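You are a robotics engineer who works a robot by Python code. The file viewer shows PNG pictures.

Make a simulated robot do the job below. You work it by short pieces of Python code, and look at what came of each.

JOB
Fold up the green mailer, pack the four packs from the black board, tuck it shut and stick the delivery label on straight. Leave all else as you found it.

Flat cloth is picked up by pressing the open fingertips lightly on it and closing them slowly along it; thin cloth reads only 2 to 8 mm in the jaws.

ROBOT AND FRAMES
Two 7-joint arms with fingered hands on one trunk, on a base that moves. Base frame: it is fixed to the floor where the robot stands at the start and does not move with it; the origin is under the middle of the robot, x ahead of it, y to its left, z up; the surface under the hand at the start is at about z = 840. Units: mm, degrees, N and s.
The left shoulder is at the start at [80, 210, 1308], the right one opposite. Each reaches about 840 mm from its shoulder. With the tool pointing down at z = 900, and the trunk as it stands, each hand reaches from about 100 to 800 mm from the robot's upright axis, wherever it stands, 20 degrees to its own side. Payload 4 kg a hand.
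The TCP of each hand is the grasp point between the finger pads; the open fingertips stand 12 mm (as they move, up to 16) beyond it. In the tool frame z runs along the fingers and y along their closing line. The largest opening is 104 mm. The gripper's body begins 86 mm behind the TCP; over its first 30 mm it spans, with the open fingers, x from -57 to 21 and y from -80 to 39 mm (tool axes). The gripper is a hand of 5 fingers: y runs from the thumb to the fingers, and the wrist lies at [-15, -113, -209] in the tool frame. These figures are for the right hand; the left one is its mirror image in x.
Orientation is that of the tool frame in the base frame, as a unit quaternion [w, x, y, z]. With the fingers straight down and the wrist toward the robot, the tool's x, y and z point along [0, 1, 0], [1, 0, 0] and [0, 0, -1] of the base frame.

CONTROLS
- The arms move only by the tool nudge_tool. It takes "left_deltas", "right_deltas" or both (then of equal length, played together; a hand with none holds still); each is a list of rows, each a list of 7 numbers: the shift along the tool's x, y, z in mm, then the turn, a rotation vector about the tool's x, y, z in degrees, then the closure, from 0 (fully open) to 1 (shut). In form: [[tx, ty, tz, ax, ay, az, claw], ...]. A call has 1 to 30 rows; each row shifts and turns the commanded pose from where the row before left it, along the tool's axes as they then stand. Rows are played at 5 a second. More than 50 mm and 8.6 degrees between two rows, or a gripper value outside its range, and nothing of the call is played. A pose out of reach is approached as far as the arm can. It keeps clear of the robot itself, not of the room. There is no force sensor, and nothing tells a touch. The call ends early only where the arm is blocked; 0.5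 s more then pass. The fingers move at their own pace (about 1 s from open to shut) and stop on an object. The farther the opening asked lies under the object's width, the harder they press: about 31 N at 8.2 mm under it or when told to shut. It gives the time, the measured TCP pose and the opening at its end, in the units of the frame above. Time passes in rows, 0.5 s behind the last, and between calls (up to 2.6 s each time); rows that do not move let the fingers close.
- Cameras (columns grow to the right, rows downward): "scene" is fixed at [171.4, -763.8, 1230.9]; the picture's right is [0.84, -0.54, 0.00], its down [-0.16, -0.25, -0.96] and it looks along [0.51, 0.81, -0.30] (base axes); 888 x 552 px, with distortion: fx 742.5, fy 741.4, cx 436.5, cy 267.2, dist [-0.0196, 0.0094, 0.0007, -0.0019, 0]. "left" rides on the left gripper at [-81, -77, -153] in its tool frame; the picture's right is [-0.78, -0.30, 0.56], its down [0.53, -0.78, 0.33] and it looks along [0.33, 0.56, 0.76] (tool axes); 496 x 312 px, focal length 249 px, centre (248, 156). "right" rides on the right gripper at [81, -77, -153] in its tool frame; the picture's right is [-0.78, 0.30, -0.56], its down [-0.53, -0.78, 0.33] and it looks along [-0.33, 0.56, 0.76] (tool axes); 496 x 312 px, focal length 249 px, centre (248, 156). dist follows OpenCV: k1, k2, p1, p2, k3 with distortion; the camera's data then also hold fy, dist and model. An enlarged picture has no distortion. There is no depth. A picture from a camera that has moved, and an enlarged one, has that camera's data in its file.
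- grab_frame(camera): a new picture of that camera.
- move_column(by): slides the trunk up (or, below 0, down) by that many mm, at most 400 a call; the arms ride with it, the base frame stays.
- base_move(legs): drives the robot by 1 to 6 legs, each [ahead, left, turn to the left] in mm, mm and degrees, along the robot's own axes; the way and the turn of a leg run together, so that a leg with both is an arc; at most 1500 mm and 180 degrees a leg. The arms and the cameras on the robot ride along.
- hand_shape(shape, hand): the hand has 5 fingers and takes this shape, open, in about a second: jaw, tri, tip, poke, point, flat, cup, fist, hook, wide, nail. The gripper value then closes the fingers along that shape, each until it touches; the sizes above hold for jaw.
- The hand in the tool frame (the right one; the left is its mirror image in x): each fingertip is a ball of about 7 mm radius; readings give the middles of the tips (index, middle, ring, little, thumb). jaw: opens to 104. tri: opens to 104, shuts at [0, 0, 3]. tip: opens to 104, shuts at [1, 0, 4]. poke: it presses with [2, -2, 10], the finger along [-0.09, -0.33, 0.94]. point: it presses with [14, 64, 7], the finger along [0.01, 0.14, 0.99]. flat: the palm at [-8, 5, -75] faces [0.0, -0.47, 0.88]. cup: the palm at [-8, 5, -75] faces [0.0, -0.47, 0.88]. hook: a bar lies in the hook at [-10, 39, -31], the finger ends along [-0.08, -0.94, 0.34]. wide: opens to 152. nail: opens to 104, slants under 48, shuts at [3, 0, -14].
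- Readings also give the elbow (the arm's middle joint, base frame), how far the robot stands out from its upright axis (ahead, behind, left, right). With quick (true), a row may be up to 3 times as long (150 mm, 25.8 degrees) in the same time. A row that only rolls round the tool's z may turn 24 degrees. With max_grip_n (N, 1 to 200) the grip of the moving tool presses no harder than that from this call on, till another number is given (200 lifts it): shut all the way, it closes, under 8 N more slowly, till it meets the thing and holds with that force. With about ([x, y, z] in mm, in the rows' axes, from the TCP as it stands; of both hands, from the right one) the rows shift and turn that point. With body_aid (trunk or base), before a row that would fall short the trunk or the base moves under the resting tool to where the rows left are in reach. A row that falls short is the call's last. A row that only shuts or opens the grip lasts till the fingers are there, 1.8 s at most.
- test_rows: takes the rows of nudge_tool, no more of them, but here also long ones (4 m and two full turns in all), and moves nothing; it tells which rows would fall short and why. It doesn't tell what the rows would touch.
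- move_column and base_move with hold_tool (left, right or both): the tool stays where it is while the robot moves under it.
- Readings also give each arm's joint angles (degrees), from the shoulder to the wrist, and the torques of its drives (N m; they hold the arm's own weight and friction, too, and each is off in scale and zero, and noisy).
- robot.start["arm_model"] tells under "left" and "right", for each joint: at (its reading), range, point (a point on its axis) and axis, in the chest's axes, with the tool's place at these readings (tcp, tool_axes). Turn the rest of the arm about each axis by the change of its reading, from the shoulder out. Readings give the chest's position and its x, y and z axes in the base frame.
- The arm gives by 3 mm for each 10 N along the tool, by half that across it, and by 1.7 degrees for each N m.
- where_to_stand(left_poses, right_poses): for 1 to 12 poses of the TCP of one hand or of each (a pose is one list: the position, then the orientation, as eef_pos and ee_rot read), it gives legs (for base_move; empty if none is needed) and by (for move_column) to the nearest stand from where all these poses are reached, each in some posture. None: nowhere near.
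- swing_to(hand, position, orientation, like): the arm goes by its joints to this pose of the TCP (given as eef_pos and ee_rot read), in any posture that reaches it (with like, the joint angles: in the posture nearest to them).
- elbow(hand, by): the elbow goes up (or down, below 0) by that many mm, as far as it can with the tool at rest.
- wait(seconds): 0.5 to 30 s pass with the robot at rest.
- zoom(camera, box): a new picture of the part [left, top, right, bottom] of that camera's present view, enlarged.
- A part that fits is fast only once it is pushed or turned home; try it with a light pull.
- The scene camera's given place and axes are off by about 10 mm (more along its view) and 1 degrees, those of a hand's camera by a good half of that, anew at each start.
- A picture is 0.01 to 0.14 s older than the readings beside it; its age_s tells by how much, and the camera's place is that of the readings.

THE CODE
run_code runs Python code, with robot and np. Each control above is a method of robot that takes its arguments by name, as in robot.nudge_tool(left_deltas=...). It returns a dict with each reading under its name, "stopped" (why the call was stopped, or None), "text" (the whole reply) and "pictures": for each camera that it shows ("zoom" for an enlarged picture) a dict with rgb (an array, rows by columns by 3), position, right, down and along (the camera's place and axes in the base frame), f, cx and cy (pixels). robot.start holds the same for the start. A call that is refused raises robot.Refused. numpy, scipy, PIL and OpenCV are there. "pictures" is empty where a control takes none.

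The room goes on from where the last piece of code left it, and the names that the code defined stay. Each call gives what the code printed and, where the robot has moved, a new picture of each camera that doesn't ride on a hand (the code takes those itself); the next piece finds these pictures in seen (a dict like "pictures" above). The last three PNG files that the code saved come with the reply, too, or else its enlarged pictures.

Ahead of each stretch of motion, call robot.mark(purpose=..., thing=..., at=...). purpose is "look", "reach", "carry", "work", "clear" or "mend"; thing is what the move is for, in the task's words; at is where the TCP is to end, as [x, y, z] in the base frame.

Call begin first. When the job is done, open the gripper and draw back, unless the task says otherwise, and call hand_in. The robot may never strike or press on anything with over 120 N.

Request:
begin()

```text
The code runs in /workdir/runs/start0.
clock: 0.0
left_eef_pos: [480.1, 266.6, 1083.2]
left_ee_rot: [-0.001, 0.707, 0.707, 0.0]
left_finger_gap: 103.7
left_shape: jaw
left_fingertips: [[-6.6, 57.7, 2.8], [10.9, 59.8, 4.0], [28.0, 60.4, 0.2], [43.0, 56.5, -19.2], [-0.3, -59.3, 2.5]]
left_joint angles: [13.6, 30.1, 0.8, 113.8, 8.6, -107.6, -9.1]
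left_joint torques: [-0.95, 8.13, 0.28, 4.67, 0.05, 0.83, 0.05]
left_elbow: [209.0, 241.2, 1041.5]
right_eef_pos: [409.5, -121.4, 1081.0]
right_ee_rot: [0.001, 0.707, 0.707, -0.001]
right_finger_gap: 103.5
right_shape: jaw
right_fingertips: [[6.9, 58.2, 2.9], [-11.0, 58.5, 4.8], [-28.5, 59.0, 0.2], [-43.2, 57.4, -18.9], [-0.2, -59.8, 2.0]]
right_joint angles: [-12.8, 21.7, -6.5, 128.2, -10.2, -114.1, 12.4]
right_joint torques: [0.82, 6.85, -0.13, 3.2, -0.17, 0.79, -0.05]
right_elbow: [174.6, -192.4, 1022.2]
trunk travel left (down, up): [-683.0, 157.0]
robot x, y, heading: [1.2, -2.0, -0.3]
stands out: [557.0, 270.0, 330.0, 287.0]
chest position: [2.9, 0.1, 1307.8]
chest axes: [[1.0, 0.0, -0.0022], [0.0, 1.0, -0.0004], [0.0022, 0.0004, 1.0]]
at 0 s; pictures: scene
```

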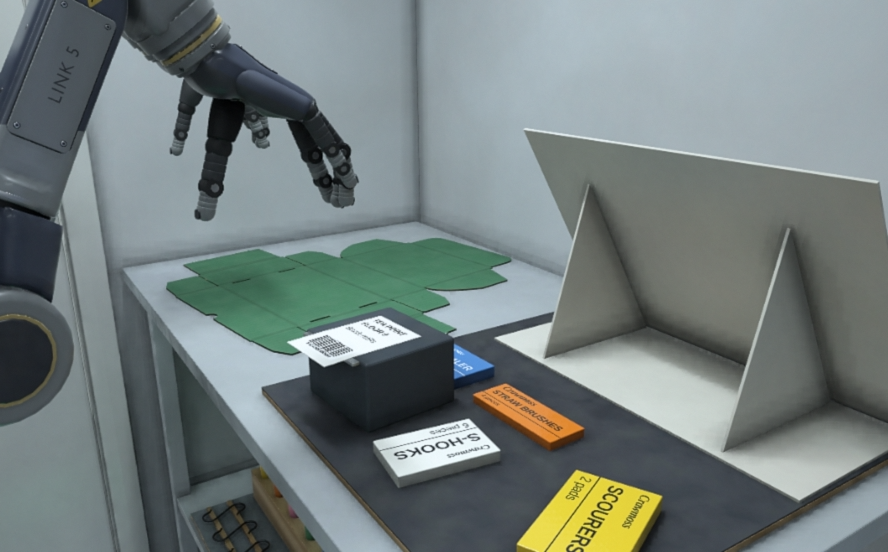

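```python
from PIL import Image
import json
print(robot.start.keys())
print(json.dumps(robot.start['arm_model'], default=lambda o:o.tolist()))
def save(p,name):
    Image.fromarray(p['rgb']).save(name)
P={}
for c in ['left','right']:
    r=robot.grab_frame(camera=c)
    P[c]=r['pictures'][c]
    print({k:v for k,v in P[c].items() if k!='rgb'})
    Image.fromarray(P[c]['rgb']).resize((992,624),Image.LANCZOS).save(c+'.png')
print(r['text'])
print({k:v for k,v in robot.start['pictures']['scene'].items() if k!='rgb'})
```

```text
dict_keys(['stopped', 'text', 'clock', 'left_eef_pos', 'left_ee_rot', 'left_finger_gap', 'left_shape', 'left_fingertips', 'left_joint angles', 'left_joint torques', 'left_elbow', 'right_eef_pos', 'right_ee_rot', 'right_finger_gap', 'right_shape', 'right_fingertips', 'right_joint angles', 'right_joint torques', 'right_elbow', 'trunk travel left (down, up)', 'robot x, y, heading', 'stands out', 'chest position', 'chest axes', 'pictures', 'arm_model'])
{"left": {"at": [13.57, 30.1, 0.83, 113.82, 8.63, -107.57, -9.12], "range": [[-107.0, 107.0], [-66.0, 124.0], [-147.0, 147.0], [2.0, 147.0], [-164.0, 164.0], [-115.0, 115.0], [-172.0, 172.0]], "point": [[77.0, 209.5, 70.3], [77.2, 209.5, 0.3], [121.2, 220.1, -77.4], [207.3, 240.6, -268.9], [246.0, 251.1, -179.5], [361.8, 281.9, -14.3], [404.1, 281.9, -70.1]], "axis": [[-0.0022, -0.0004, 1.0], [0.2346, -0.9721, 0.0001], [-0.4894, -0.118, 0.864], [0.2468, -0.969, 0.0074], [-0.5674, -0.1507, -0.8095], [0.1262, -0.9874, 0.0954], [-0.6044, -0.0002, 0.7967]], "slides": [false, false, false, false, false, false, false], "tcp": [475.9, 266.9, -223.2], "tool_axes": [[0.0001, 1.0, 0.0004], [1.0, -0.0001, 0.0032], [0.0032, 0.0004, -1.0]]}, "right": {"at": [-12.82, 21.7, -6.48, 128.18, -10.2, -114.11, 12.4], "range":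 [[-107.0, 107.0], [-66.0, 124.0], [-147.0, 147.0], [2.0, 147.0], [-164.0, 164.0], [-115.0, 115.0], [-172.0, 172.0]], "point": [[77.0, -210.5, 70.2], [77.2, -210.5, 0.2], [109.8, -203.1, -83.4], [168.5, -192.1, -285.7], [196.4, -178.4, -192.7], [290.9, -138.3, -16.4], [333.2, -138.3, -72.2]], "axis": [[0.0022, 0.0004, -1.0], [0.222, -0.9751, 0.0001], [0.3626, 0.0824, -0.9283], [0.3226, -0.9456, 0.042], [0.4631, 0.1964, 0.8642], [0.1714, -0.9766, 0.1301], [0.6045, 0.0, -0.7966]], "slides": [false, false, false, false, false, false, false], "tcp": [405.1, -123.3, -225.2], "tool_axes": [[-0.0003, 1.0, -0.0003], [1.0, 0.0003, 0.0033], [0.0033, -0.0003, -1.0]]}}
{'position': array([ 403.1,  186.9, 1234.7]), 'right': array([-0.2956, -0.7763, -0.5566]), 'down': array([-0.7769,  0.5345, -0.3329]), 'along': array([ 0.556 ,  0.3341, -0.7611]), 'f': 249.1, 'cx': 248.0, 'cy': 156.0, 'age_s': 0.042}
{'position': array([ 333.3,  -41.7, 1234.6]), 'right': array([ 0.2962, -0.7754,  0.5576]), 'down': array([-0.7774, -0.535 , -0.3309]), 'along': array([ 0.5549, -0.3354, -0.7612]), 'f': 249.1, 'cx': 248.0, 'cy': 156.0, 'age_s': 0.019}
taken
{'position': array([ 171.4, -763.8, 1230.9]), 'right': array([ 0.8437, -0.5368,  0.    ]), 'down': array([-0.1585, -0.2492, -0.9554]), 'along': array([ 0.5129,  0.8061, -0.2953]), 'f': 742.5, 'cx': 436.5, 'cy': 267.2, 'fy': 741.4, 'dist': array([-0.0196,  0.0094,  0.0007, -0.0019,  0.    ]), 'model': 'radial', 'age_s': 0.072}
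at 0 s; pictures: left.png, right.png
```

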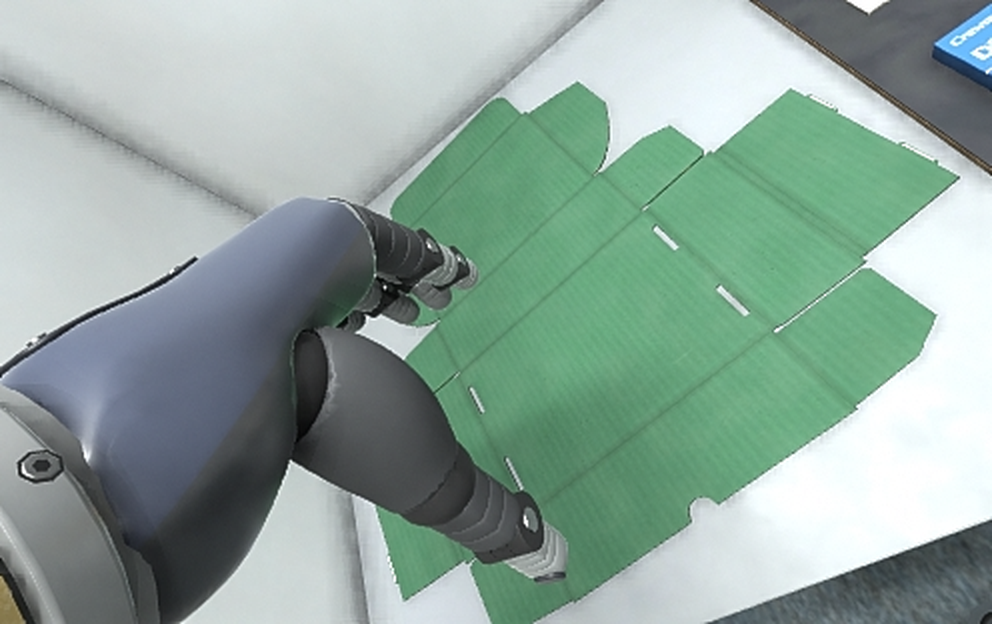

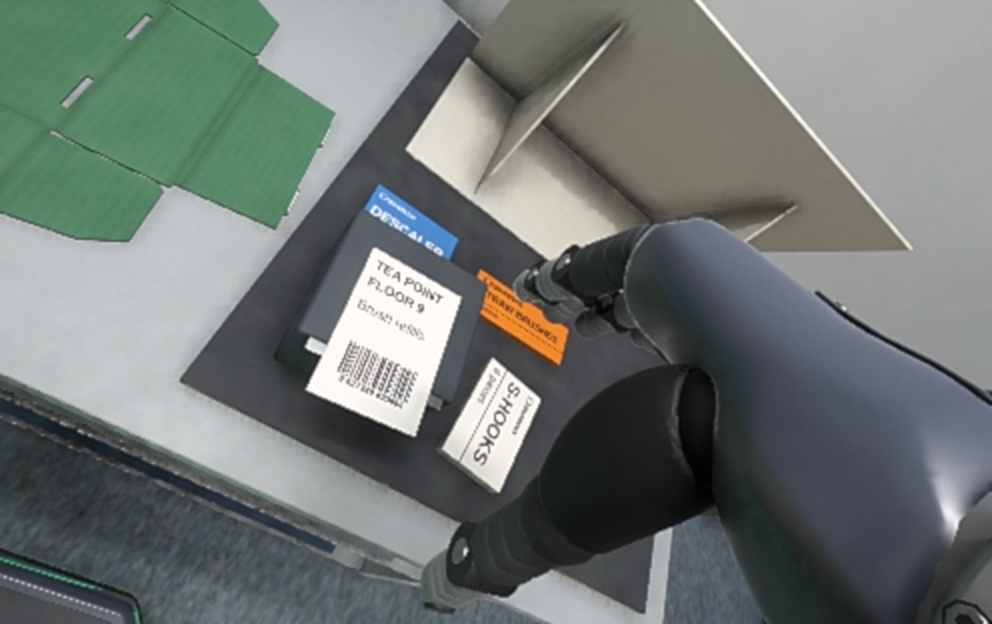

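```python
import cv2
from PIL import ImageDraw
def proj(p,X):
    X=np.asarray(X,float)
    d=X-p['position']
    x=d@p['right']; y=d@p['down']; z=d@p['along']
    x=x/z; y=y/z
    if 'dist' in p and p['dist'] is not None:
        k1,k2,p1,p2,k3=p['dist']; r2=x*x+y*y
        s=1+k1*r2+k2*r2**2+k3*r2**3
        x,y=x*s+2*p1*x*y+p2*(r2+2*x*x), y*s+p1*(r2+2*y*y)+2*p2*x*y
    return np.stack([p['f']*x+p['cx'],p.get('fy',p['f'])*y+p['cy']],-1)
def ray(p,uv):
    x=(uv[0]-p['cx'])/p['f']; y=(uv[1]-p['cy'])/p.get('fy',p['f'])
    if 'dist' in p and p['dist'] is not None:
        K=np.array([[p['f'],0,p['cx']],[0,p.get('fy',p['f']),p['cy']],[0,0,1]])
        x,y=cv2.undistortPoints(np.array([[uv]],float),K,np.array(p['dist']))[0,0]
    d=x*p['right']+y*p['down']+p['along']
    return d/np.linalg.norm(d)
def hit(p,uv,z=840):
    d=ray(p,uv); return p['position']+d*(z-p['position'][2])/d[2]
def tri(*obs):
    A=np.zeros((3,3));b=np.zeros(3)
    for p,uv in obs:
        d=ray(p,uv);M=np.eye(3)-np.outer(d,d);A+=M;b+=M@p['position']
    X=np.linalg.solve(A,b)
    return X,[np.round(np.linalg.norm(np.cross(X-p['position'],ray(p,uv))),1) for p,uv in obs]
def ortho(p,x0,x1,y0,y1,z=840,s=2,name=None,grid=50):
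    xs=np.arange(x1,x0,-1/s); ys=np.arange(y1,y0,-1/s)
    Y,X=np.meshgrid(ys,xs)
    W=np.stack([X,Y,np.full_like(X,z)],-1)
    uv=proj(p,W).astype(np.float32)
    im=cv2.remap(p['rgb'],uv[...,0],uv[...,1],cv2.INTER_CUBIC)
    im[((W-p['position'])@p['along'])<=0]=0
    I=Image.fromarray(im);d=ImageDraw.Draw(I,'RGBA')
    if grid:
        for x in range(int(np.ceil(x0/grid))*grid,int(x1),grid):
            d.line([(0,(x1-x)*s),(I.width,(x1-x)*s)],fill=(255,0,0,70));d.text((2,(x1-x)*s),str(x),fill=(255,0,0,255))
        for y in range(int(np.ceil(y0/grid))*grid,int(y1),grid):
            d.line([((y1-y)*s,0),((y1-y)*s,I.height)],fill=(255,0,0,70));d.text(((y1-y)*s+2,2),str(y),fill=(255,0,0,255))
    if name: I.save(name)
    return I
S0=robot.start['pictures']['scene']
ZL=robot.zoom(camera='left',box=[170,10,496,312])['pictures']['zoom']
print({k:v for k,v in ZL.items() if k!='rgb'},ZL['rgb'].shape)
save(ZL,'zl.png')
ortho(ZL,280,880,-50,550,name='ol.png',s=1.7)
ZS=robot.zoom(camera='scene',box=[120,200,560,400])['pictures']['zoom']
print({k:v for k,v in ZS.items() if k!='rgb'},ZS['rgb'].shape)
save(ZS,'zs.png')
```

```text
{'position': array([ 403.1,  186.9, 1234.7]), 'right': array([-0.2956, -0.7763, -0.5566]), 'down': array([-0.7769,  0.5345, -0.3329]), 'along': array([ 0.556 ,  0.3341, -0.7611]), 'f': 257.3, 'cx': 239.8, 'cy': 150.8, 'age_s': 0.042} (312, 496, 3)
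{'position': array([ 171.4, -763.8, 1230.9]), 'right': array([ 0.8437, -0.5368,  0.    ]), 'down': array([-0.1585, -0.2492, -0.9554]), 'along': array([ 0.5129,  0.8061, -0.2953]), 'f': 1496.6, 'cx': 638.5, 'cy': 208.4, 'age_s': 0.072} (549, 888, 3)
at 0 s; pictures: zl.png, ol.png, zs.png
```

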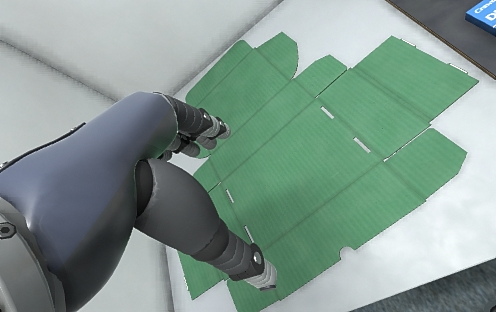

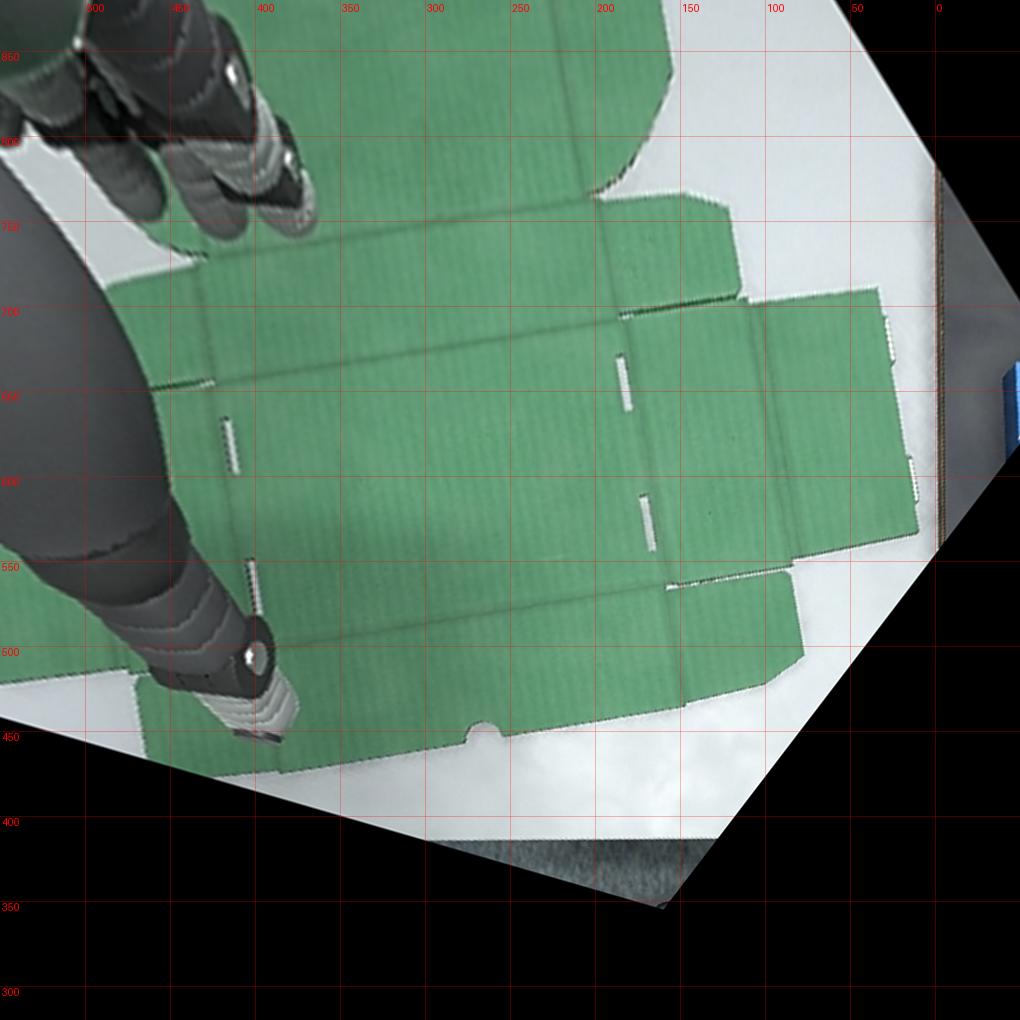

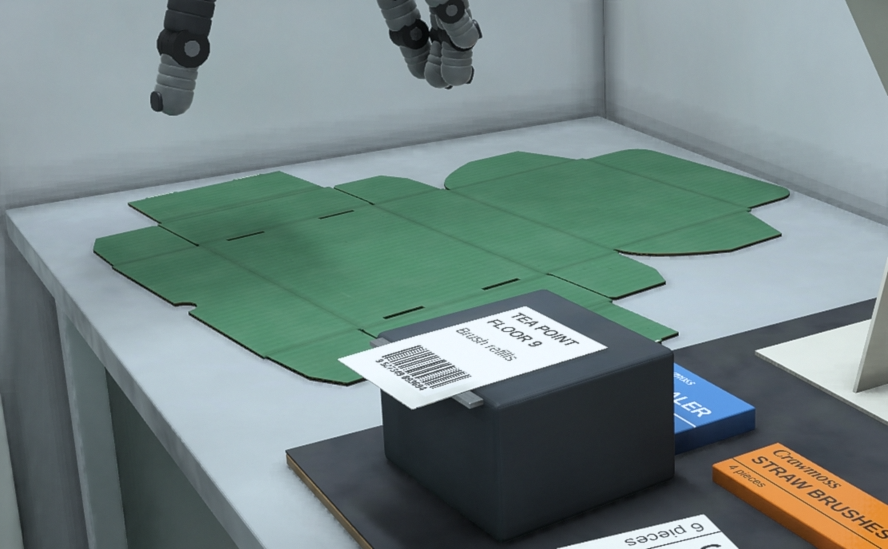

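```python
import time
def hires(cam,k=3,box=None):
    """mosaic of zooms -> one undistorted picture k times as sharp"""
    W,H=(888,552) if cam=='scene' else (496,312)
    if box is None: box=[0,0,W,H]
    tw,th=W/k,H/k
    nx=int(np.ceil((box[2]-box[0])/(tw*0.94)));ny=int(np.ceil((box[3]-box[1])/(th*0.94)))
    tiles=[]
    for j in range(ny):
        for i in range(nx):
            l=box[0]+(0 if nx==1 else i*((box[2]-box[0])-tw)/(nx-1)); t=box[1]+(0 if ny==1 else j*((box[3]-box[1])-th)/(ny-1))
            l=min(max(l,0),W-tw);t=min(max(t,0),H-th)
            tiles.append(robot.zoom(camera=cam,box=[int(l),int(t),int(min(W,l+tw+1)),int(min(H,t+th+1))])['pictures']['zoom'])
    f0,cx0,cy0=(742.5,436.5,267.2) if cam=='scene' else (249.1,248.,156.)
    out=dict(position=tiles[0]['position'],right=tiles[0]['right'],down=tiles[0]['down'],along=tiles[0]['along'],f=f0*k,cx=(cx0-box[0])*k,cy=(cy0-box[1])*k)
    w,h=int((box[2]-box[0])*k),int((box[3]-box[1])*k)
    U,V=np.meshgrid(np.arange(w),np.arange(h))
    D=((U-out['cx'])/out['f'])[...,None]*out['right']+((V-out['cy'])/out['f'])[...,None]*out['down']+out['along']
    acc=np.zeros((h,w,3));ws=np.zeros((h,w))
    for t in tiles:
        uv=proj(t,t['position']+D*100).astype(np.float32)
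        hh,ww=t['rgb'].shape[:2]
        wt=np.clip(np.minimum(np.minimum(uv[...,0],ww-1-uv[...,0]),np.minimum(uv[...,1],hh-1-uv[...,1])),0,12)
        acc+=cv2.remap(t['rgb'],uv[...,0],uv[...,1],cv2.INTER_CUBIC)*wt[...,None];ws+=wt
    out['rgb']=np.clip(acc/np.maximum(ws,1e-6)[...,None],0,255).astype(np.uint8)
    return out
t=time.time()
HL0=hires('left',3);print(time.time()-t)
HR0=hires('right',3)
HS0=hires('scene',2);print(time.time()-t)
ortho(HL0,380,1020,-30,610,name='ol.png',s=1.7)
save(HR0,'hr.png');save(HS0,'hs.png')
```

```text
12.425028562545776
41.210734844207764
at 0 s; pictures: ol.png, hr.png, hs.png
```

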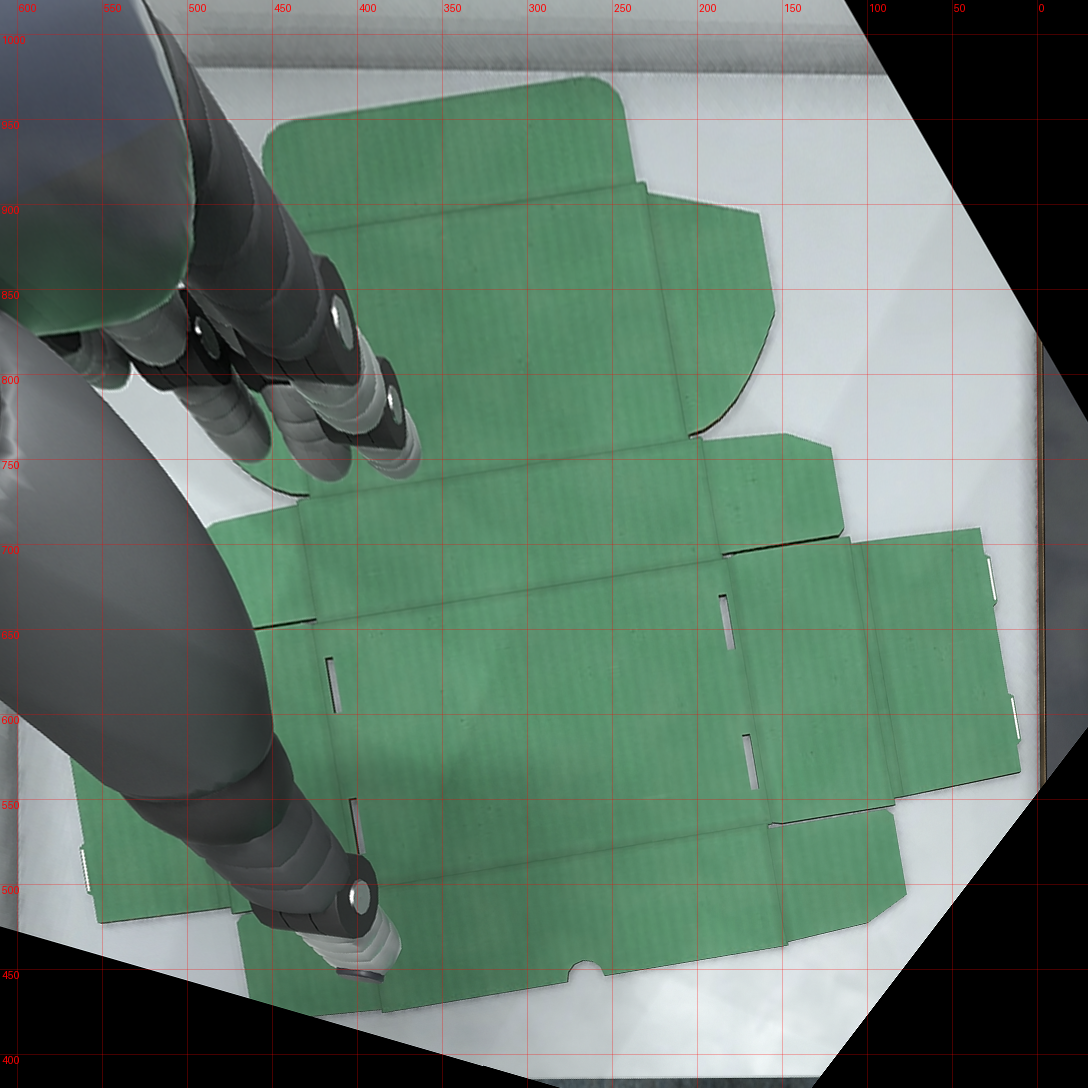

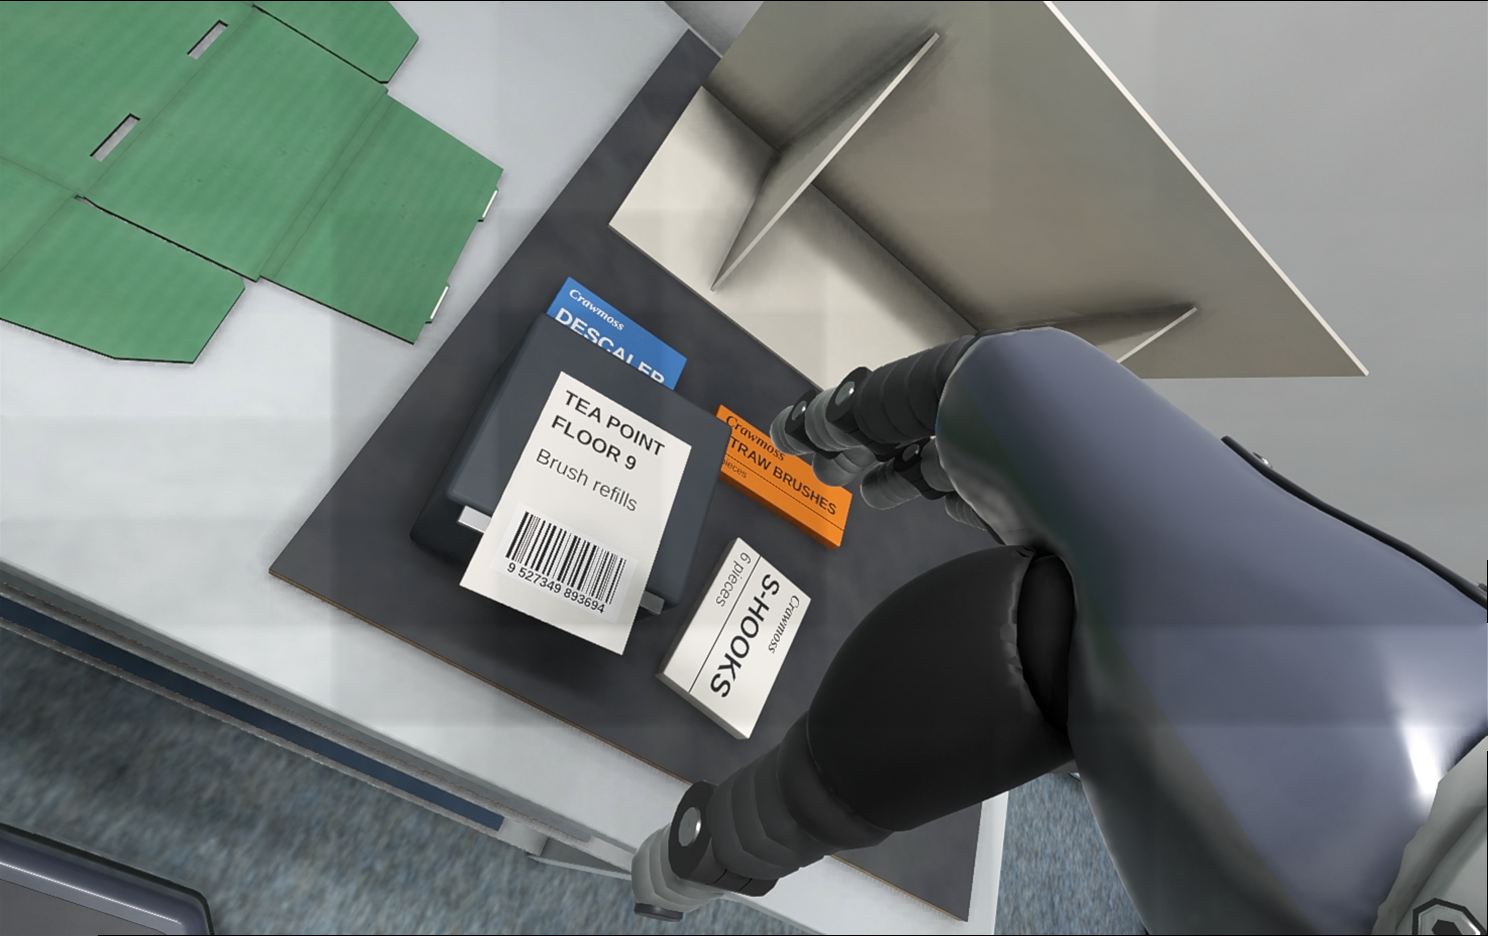

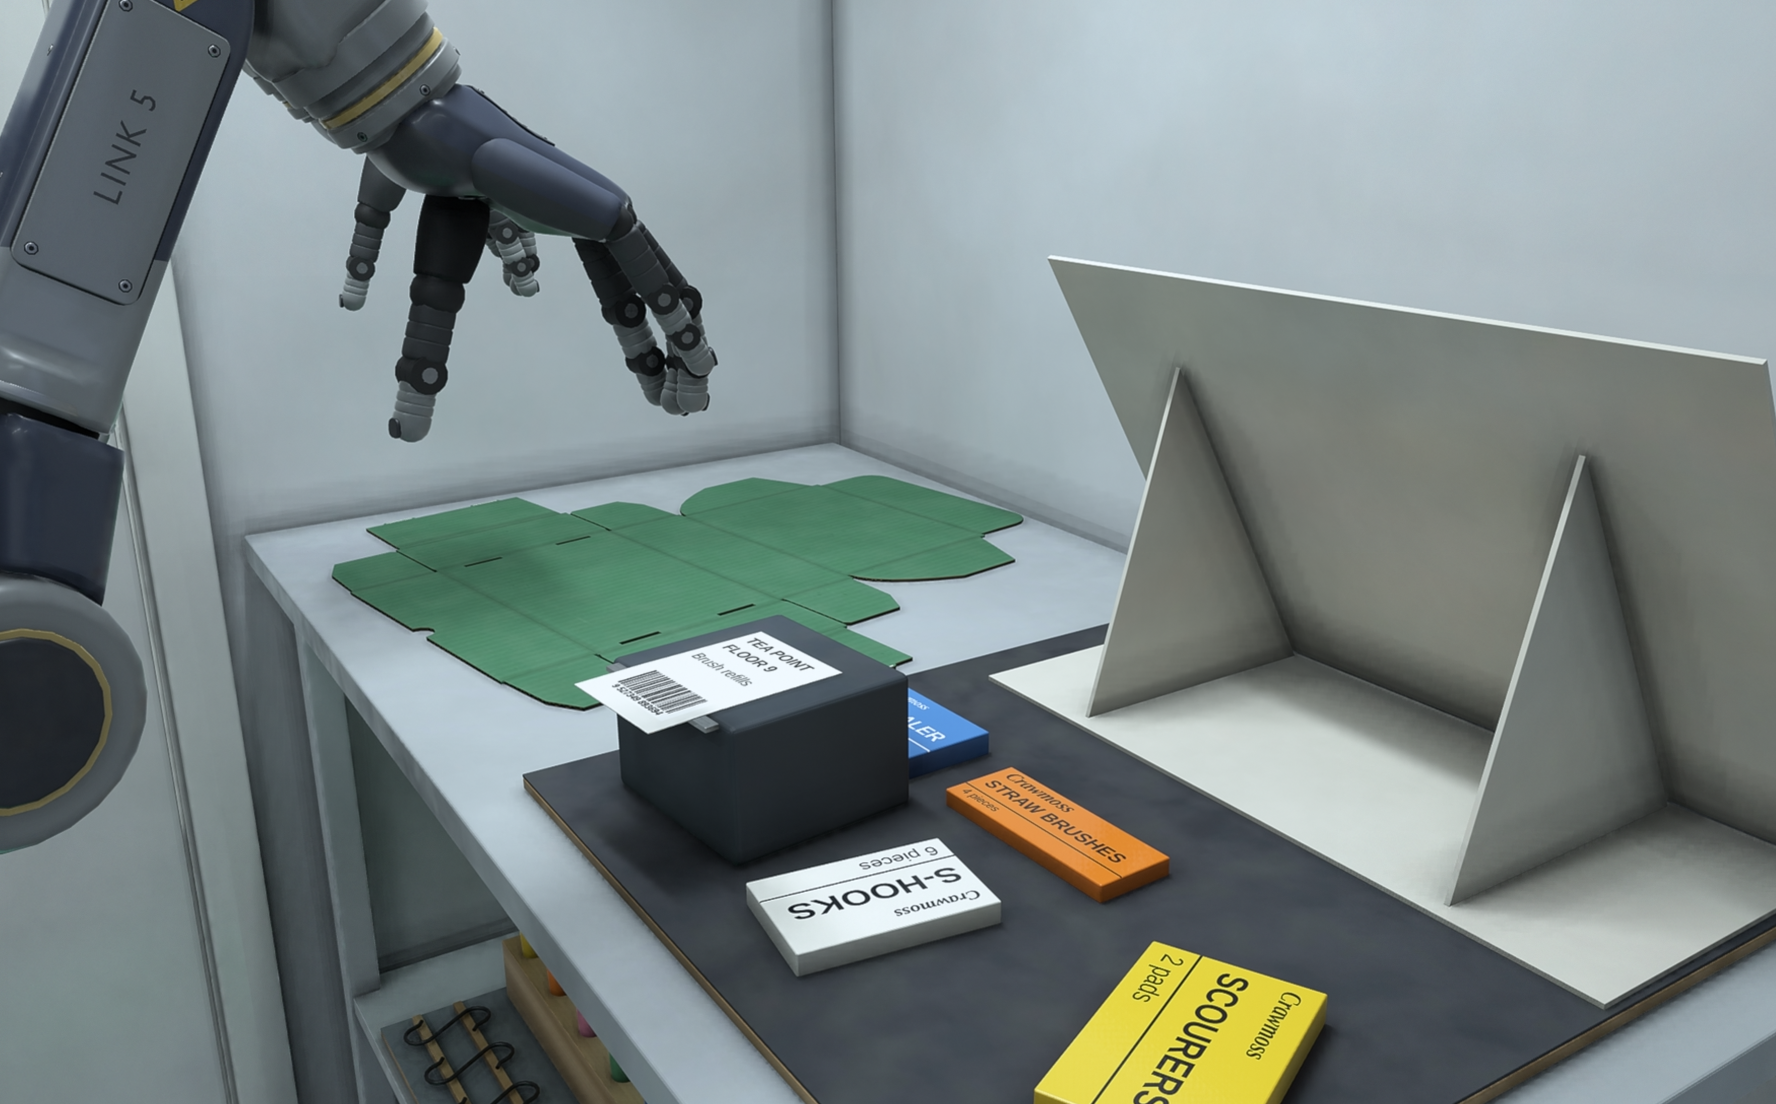

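```python
def z6(cam,cx,cy,k=6,name='z.png',up=1):
    W,H=(888,552) if cam=='scene' else (496,312)
    w,h=W/k,H/k
    l=min(max(cx-w/2,0),W-w);t=min(max(cy-h/2,0),H-h)
    p=robot.zoom(camera=cam,box=[int(l),int(t),int(l+w),int(t+h)])['pictures']['zoom']
    I=Image.fromarray(p['rgb'])
    if up!=1: I=I.resize((int(I.width*up),int(I.height*up)),Image.LANCZOS)
    I.save(name);return p
a=z6('scene',235,310,5,'a.png',1.4)
b=z6('scene',440,275,5,'b.png',1.4)
c=z6('right',135,80,4,'c.png',2.2)
```

```text
at 0 s; pictures: a.png, b.png, c.png
```

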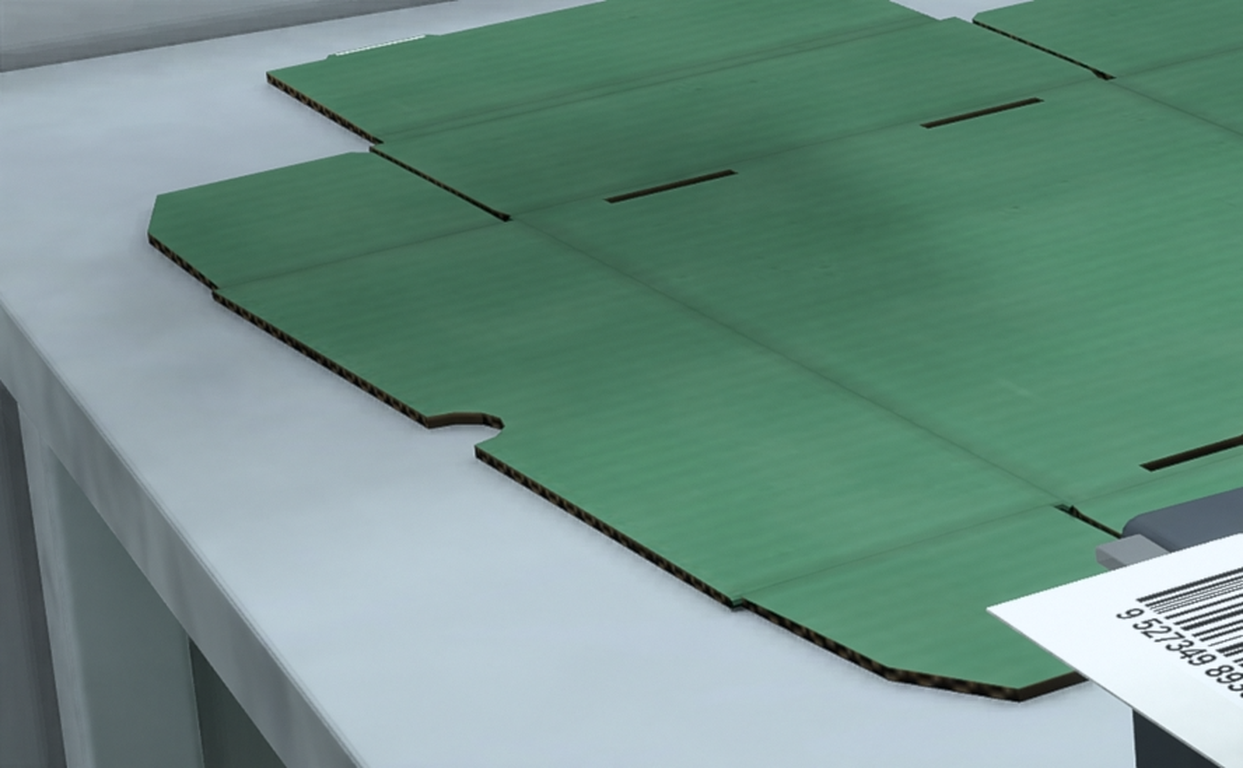

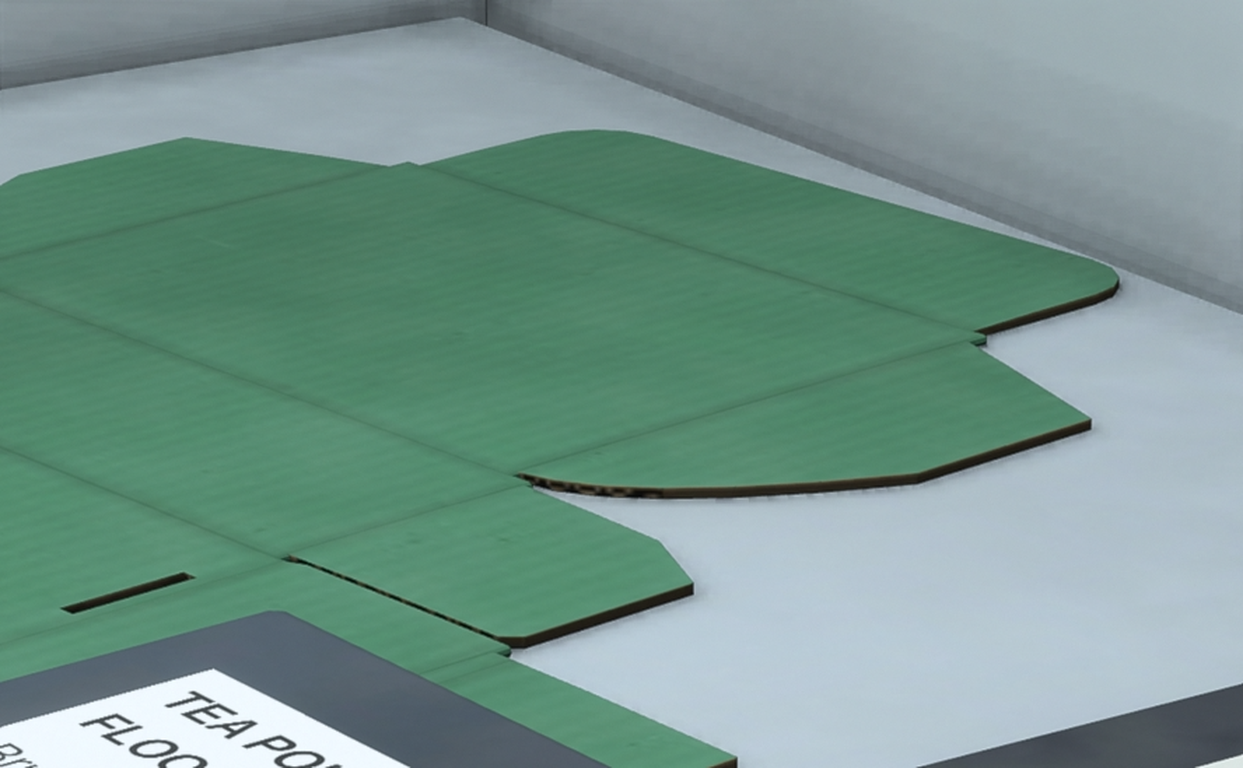

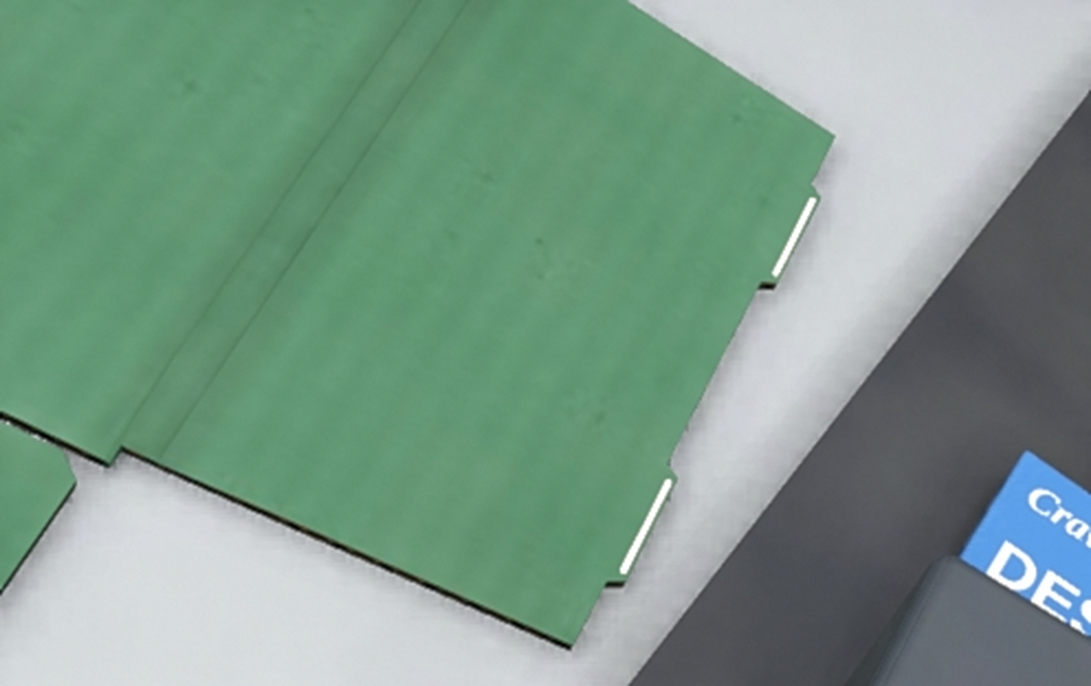

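```python
save(HL0,'hl.png')
ortho(HR0,380,900,-520,300,name='or.png',s=1.7)
ortho(HS0,380,1020,-520,620,name='os.png',s=1.2)
```

```text
at 0 s; pictures: hl.png, or.png, os.png
```

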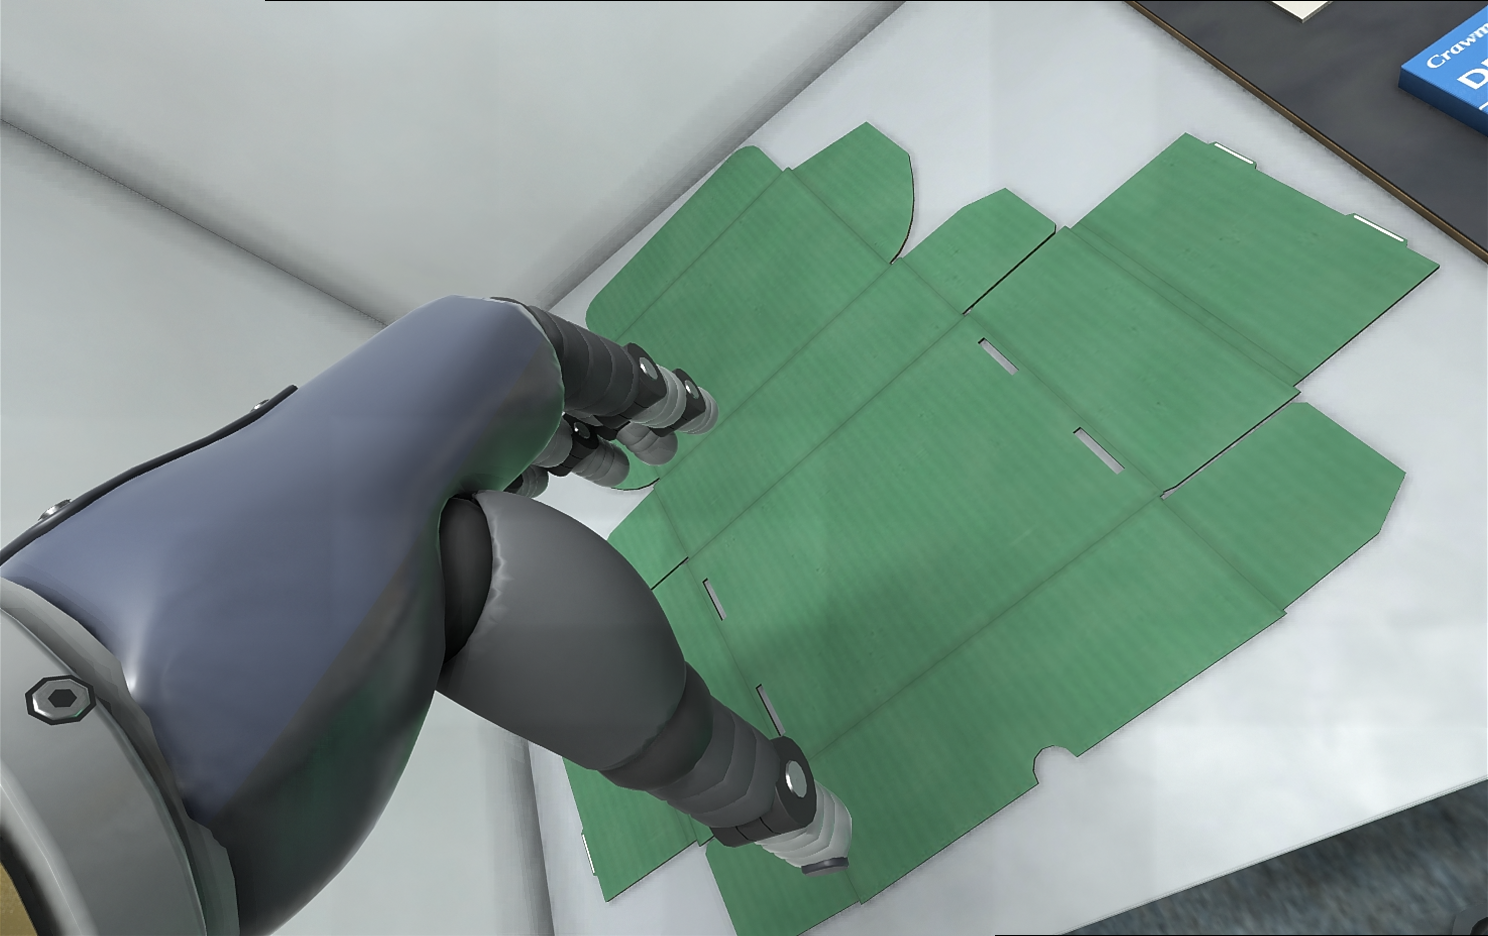

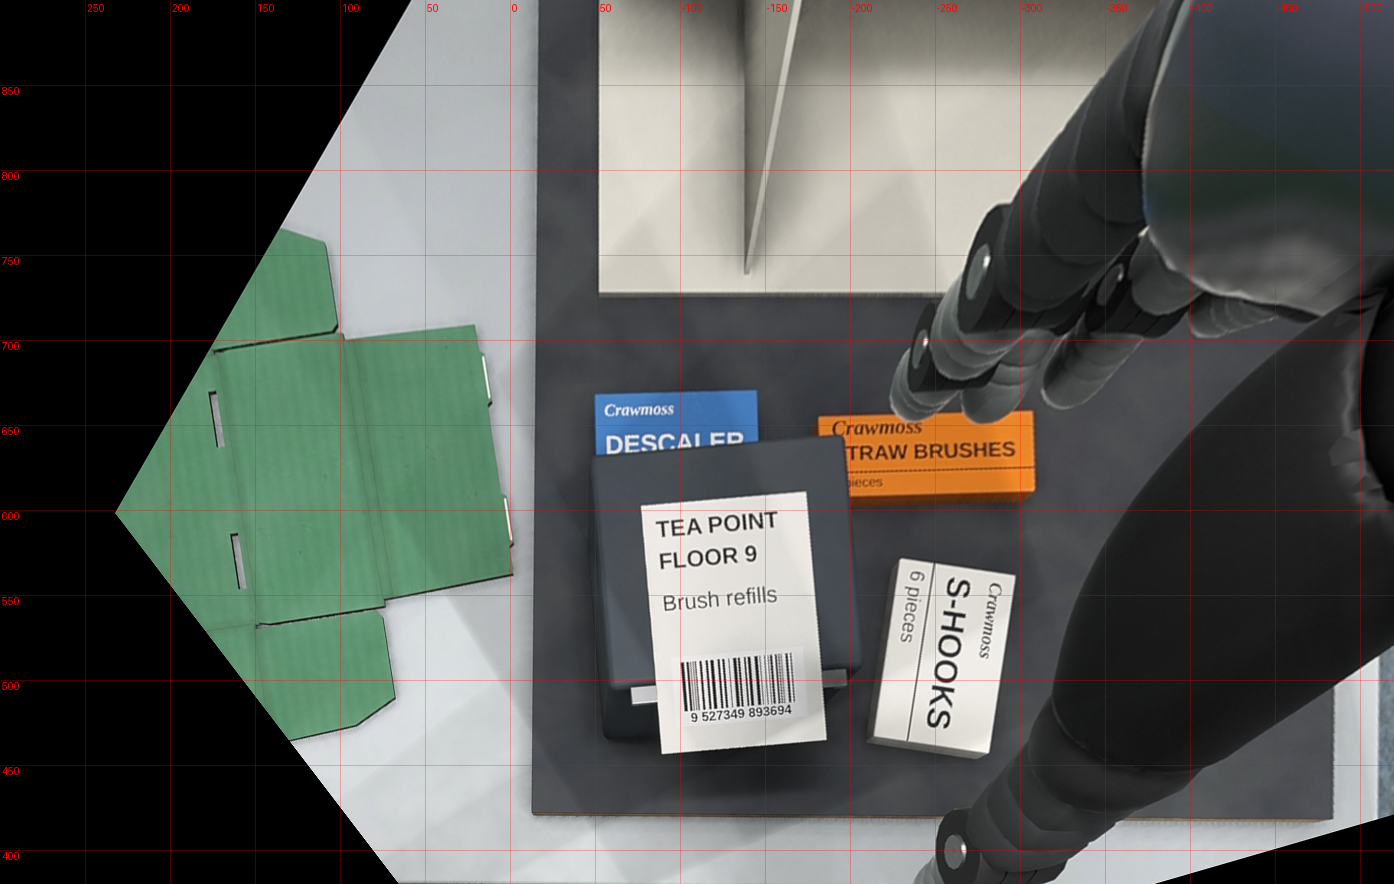

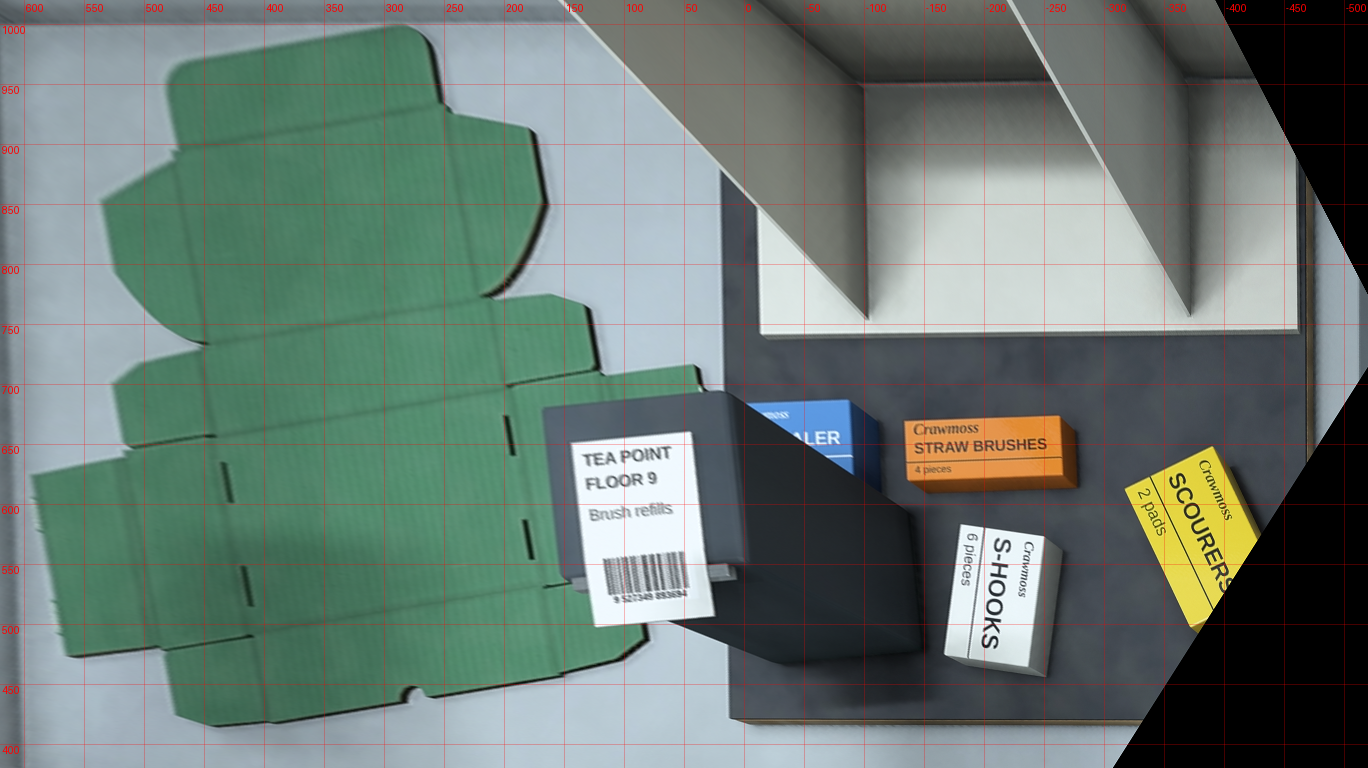

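```python
def montage(items,name,r=20,k=4,cols=8):
    n=len(items);rows=(n+cols-1)//cols;s=2*r*k
    M=Image.new('RGB',(cols*s,rows*s))
    for i,(lab,p,uv) in enumerate(items):
        A=np.array([[1/k,0,uv[0]-r],[0,1/k,uv[1]-r]])
        im=cv2.warpAffine(p['rgb'],A,(s,s),flags=cv2.INTER_CUBIC|cv2.WARP_INVERSE_MAP)
        I=Image.fromarray(im);d=ImageDraw.Draw(I)
        c=r*k
        for a,b in [(-14,-4),(4,14)]:
            d.line([(c+a,c),(c+b,c)],fill=(255,0,0));d.line([(c,c+a),(c,c+b)],fill=(255,0,0))
        d.text((2,2),lab,fill=(255,255,0));d.rectangle([0,0,s-1,s-1],outline=(0,0,0))
        M.paste(I,((i%cols)*s,(i//cols)*s))
    M.save(name)
C0={'L':HL0,'R':HR0,'S':HS0}
obs={
'Rin_f':dict(L=(1440,266),R=(415,343)),
'Rin_b':dict(L=(1186,133),R=(503,170),S=(912,658)),
'FRe_a':dict(L=(1406,473),R=(193,361),S=(585,707)),
'FRe_b':dict(L=(1380,532),R=(116,357),S=(548,701)),
'F_r':dict(L=(1286,614),S=(505,682)),
'n_r':dict(L=(1079,756),S=(427,637)),
'n_l':dict(L=(1039,783),S=(413,629)),
'F_l':dict(L=(862,904),S=(351,591)),
'Lin_f':dict(L=(606,901),S=(367,529)),
'BRe_a':dict(L=(1005,188),R=(418,39),S=(900,606)),
'Rw_a':dict(L=(866,122),S=(1015,560)),
'Rw_b':dict(L=(909,153),S=(965,574)),
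'lid_r':dict(L=(789,168),S=(985,535)),
'Rout_f':dict(L=(1301,391),R=(257,279)),
'Rout_b':dict(L=(1065,226),R=(388,90),S=(848,625)),
'sRf_1':dict(L=(1118,473),R=(90,155),S=(620,641)),
'sRf_2':dict(L=(1080,427),R=(140,118),S=(661,633)),
'sRb_1':dict(L=(1012,376),R=(188,53),S=(717,612)),
'sRb_2':dict(L=(984,338),R=(228,24),S=(754,604)),
'sLb_2':dict(L=(708,579),S=(591,537)),
'sLf_2':dict(L=(761,684),S=(501,558)),
'blue_l':dict(L=(1401,67),R=(569,277)),
'blue_r':dict(R=(687,358),S=(989,733)),
'or_br':dict(R=(840,540),S=(1102,883)),
'or_tl':dict(R=(721,404),S=(1011,768)),
'wh_1':dict(R=(738,538),S=(938,839)),
'wh_2':dict(R=(811,597),S=(1000,902)),
'wh_3':dict(R=(751,731),S=(798,954)),
'wh_4':dict(R=(663,671),S=(747,883)),
'lab_tl':dict(R=(561,372),S=(760,631)),
'lab_tr':dict(R=(692,447),S=(841,671)),
'lab_br':dict(R=(623,654),S=(647,733)),
'lab_bl':dict(R=(460,585),S=(575,683)),
'brd_fl':dict(R=(270,569),S=(524,775)),
'st_fl':dict(L=(1303,19),R=(610,224),S=(990,675)),
'st_top':dict(R=(1368,373),S=(1764,359)),
'strut1':dict(R=(936,34),S=(1178,368)),
'strut2':dict(R=(1194,308),S=(1582,456)),
}
items=[(n+c,C0[c],uv) for n,o in obs.items() for c,uv in o.items()]
montage(items[:45],'a.png',cols=9);montage(items[45:],'b.png',cols=9)
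```

```text
at 0 s; pictures: a.png, b.png
```

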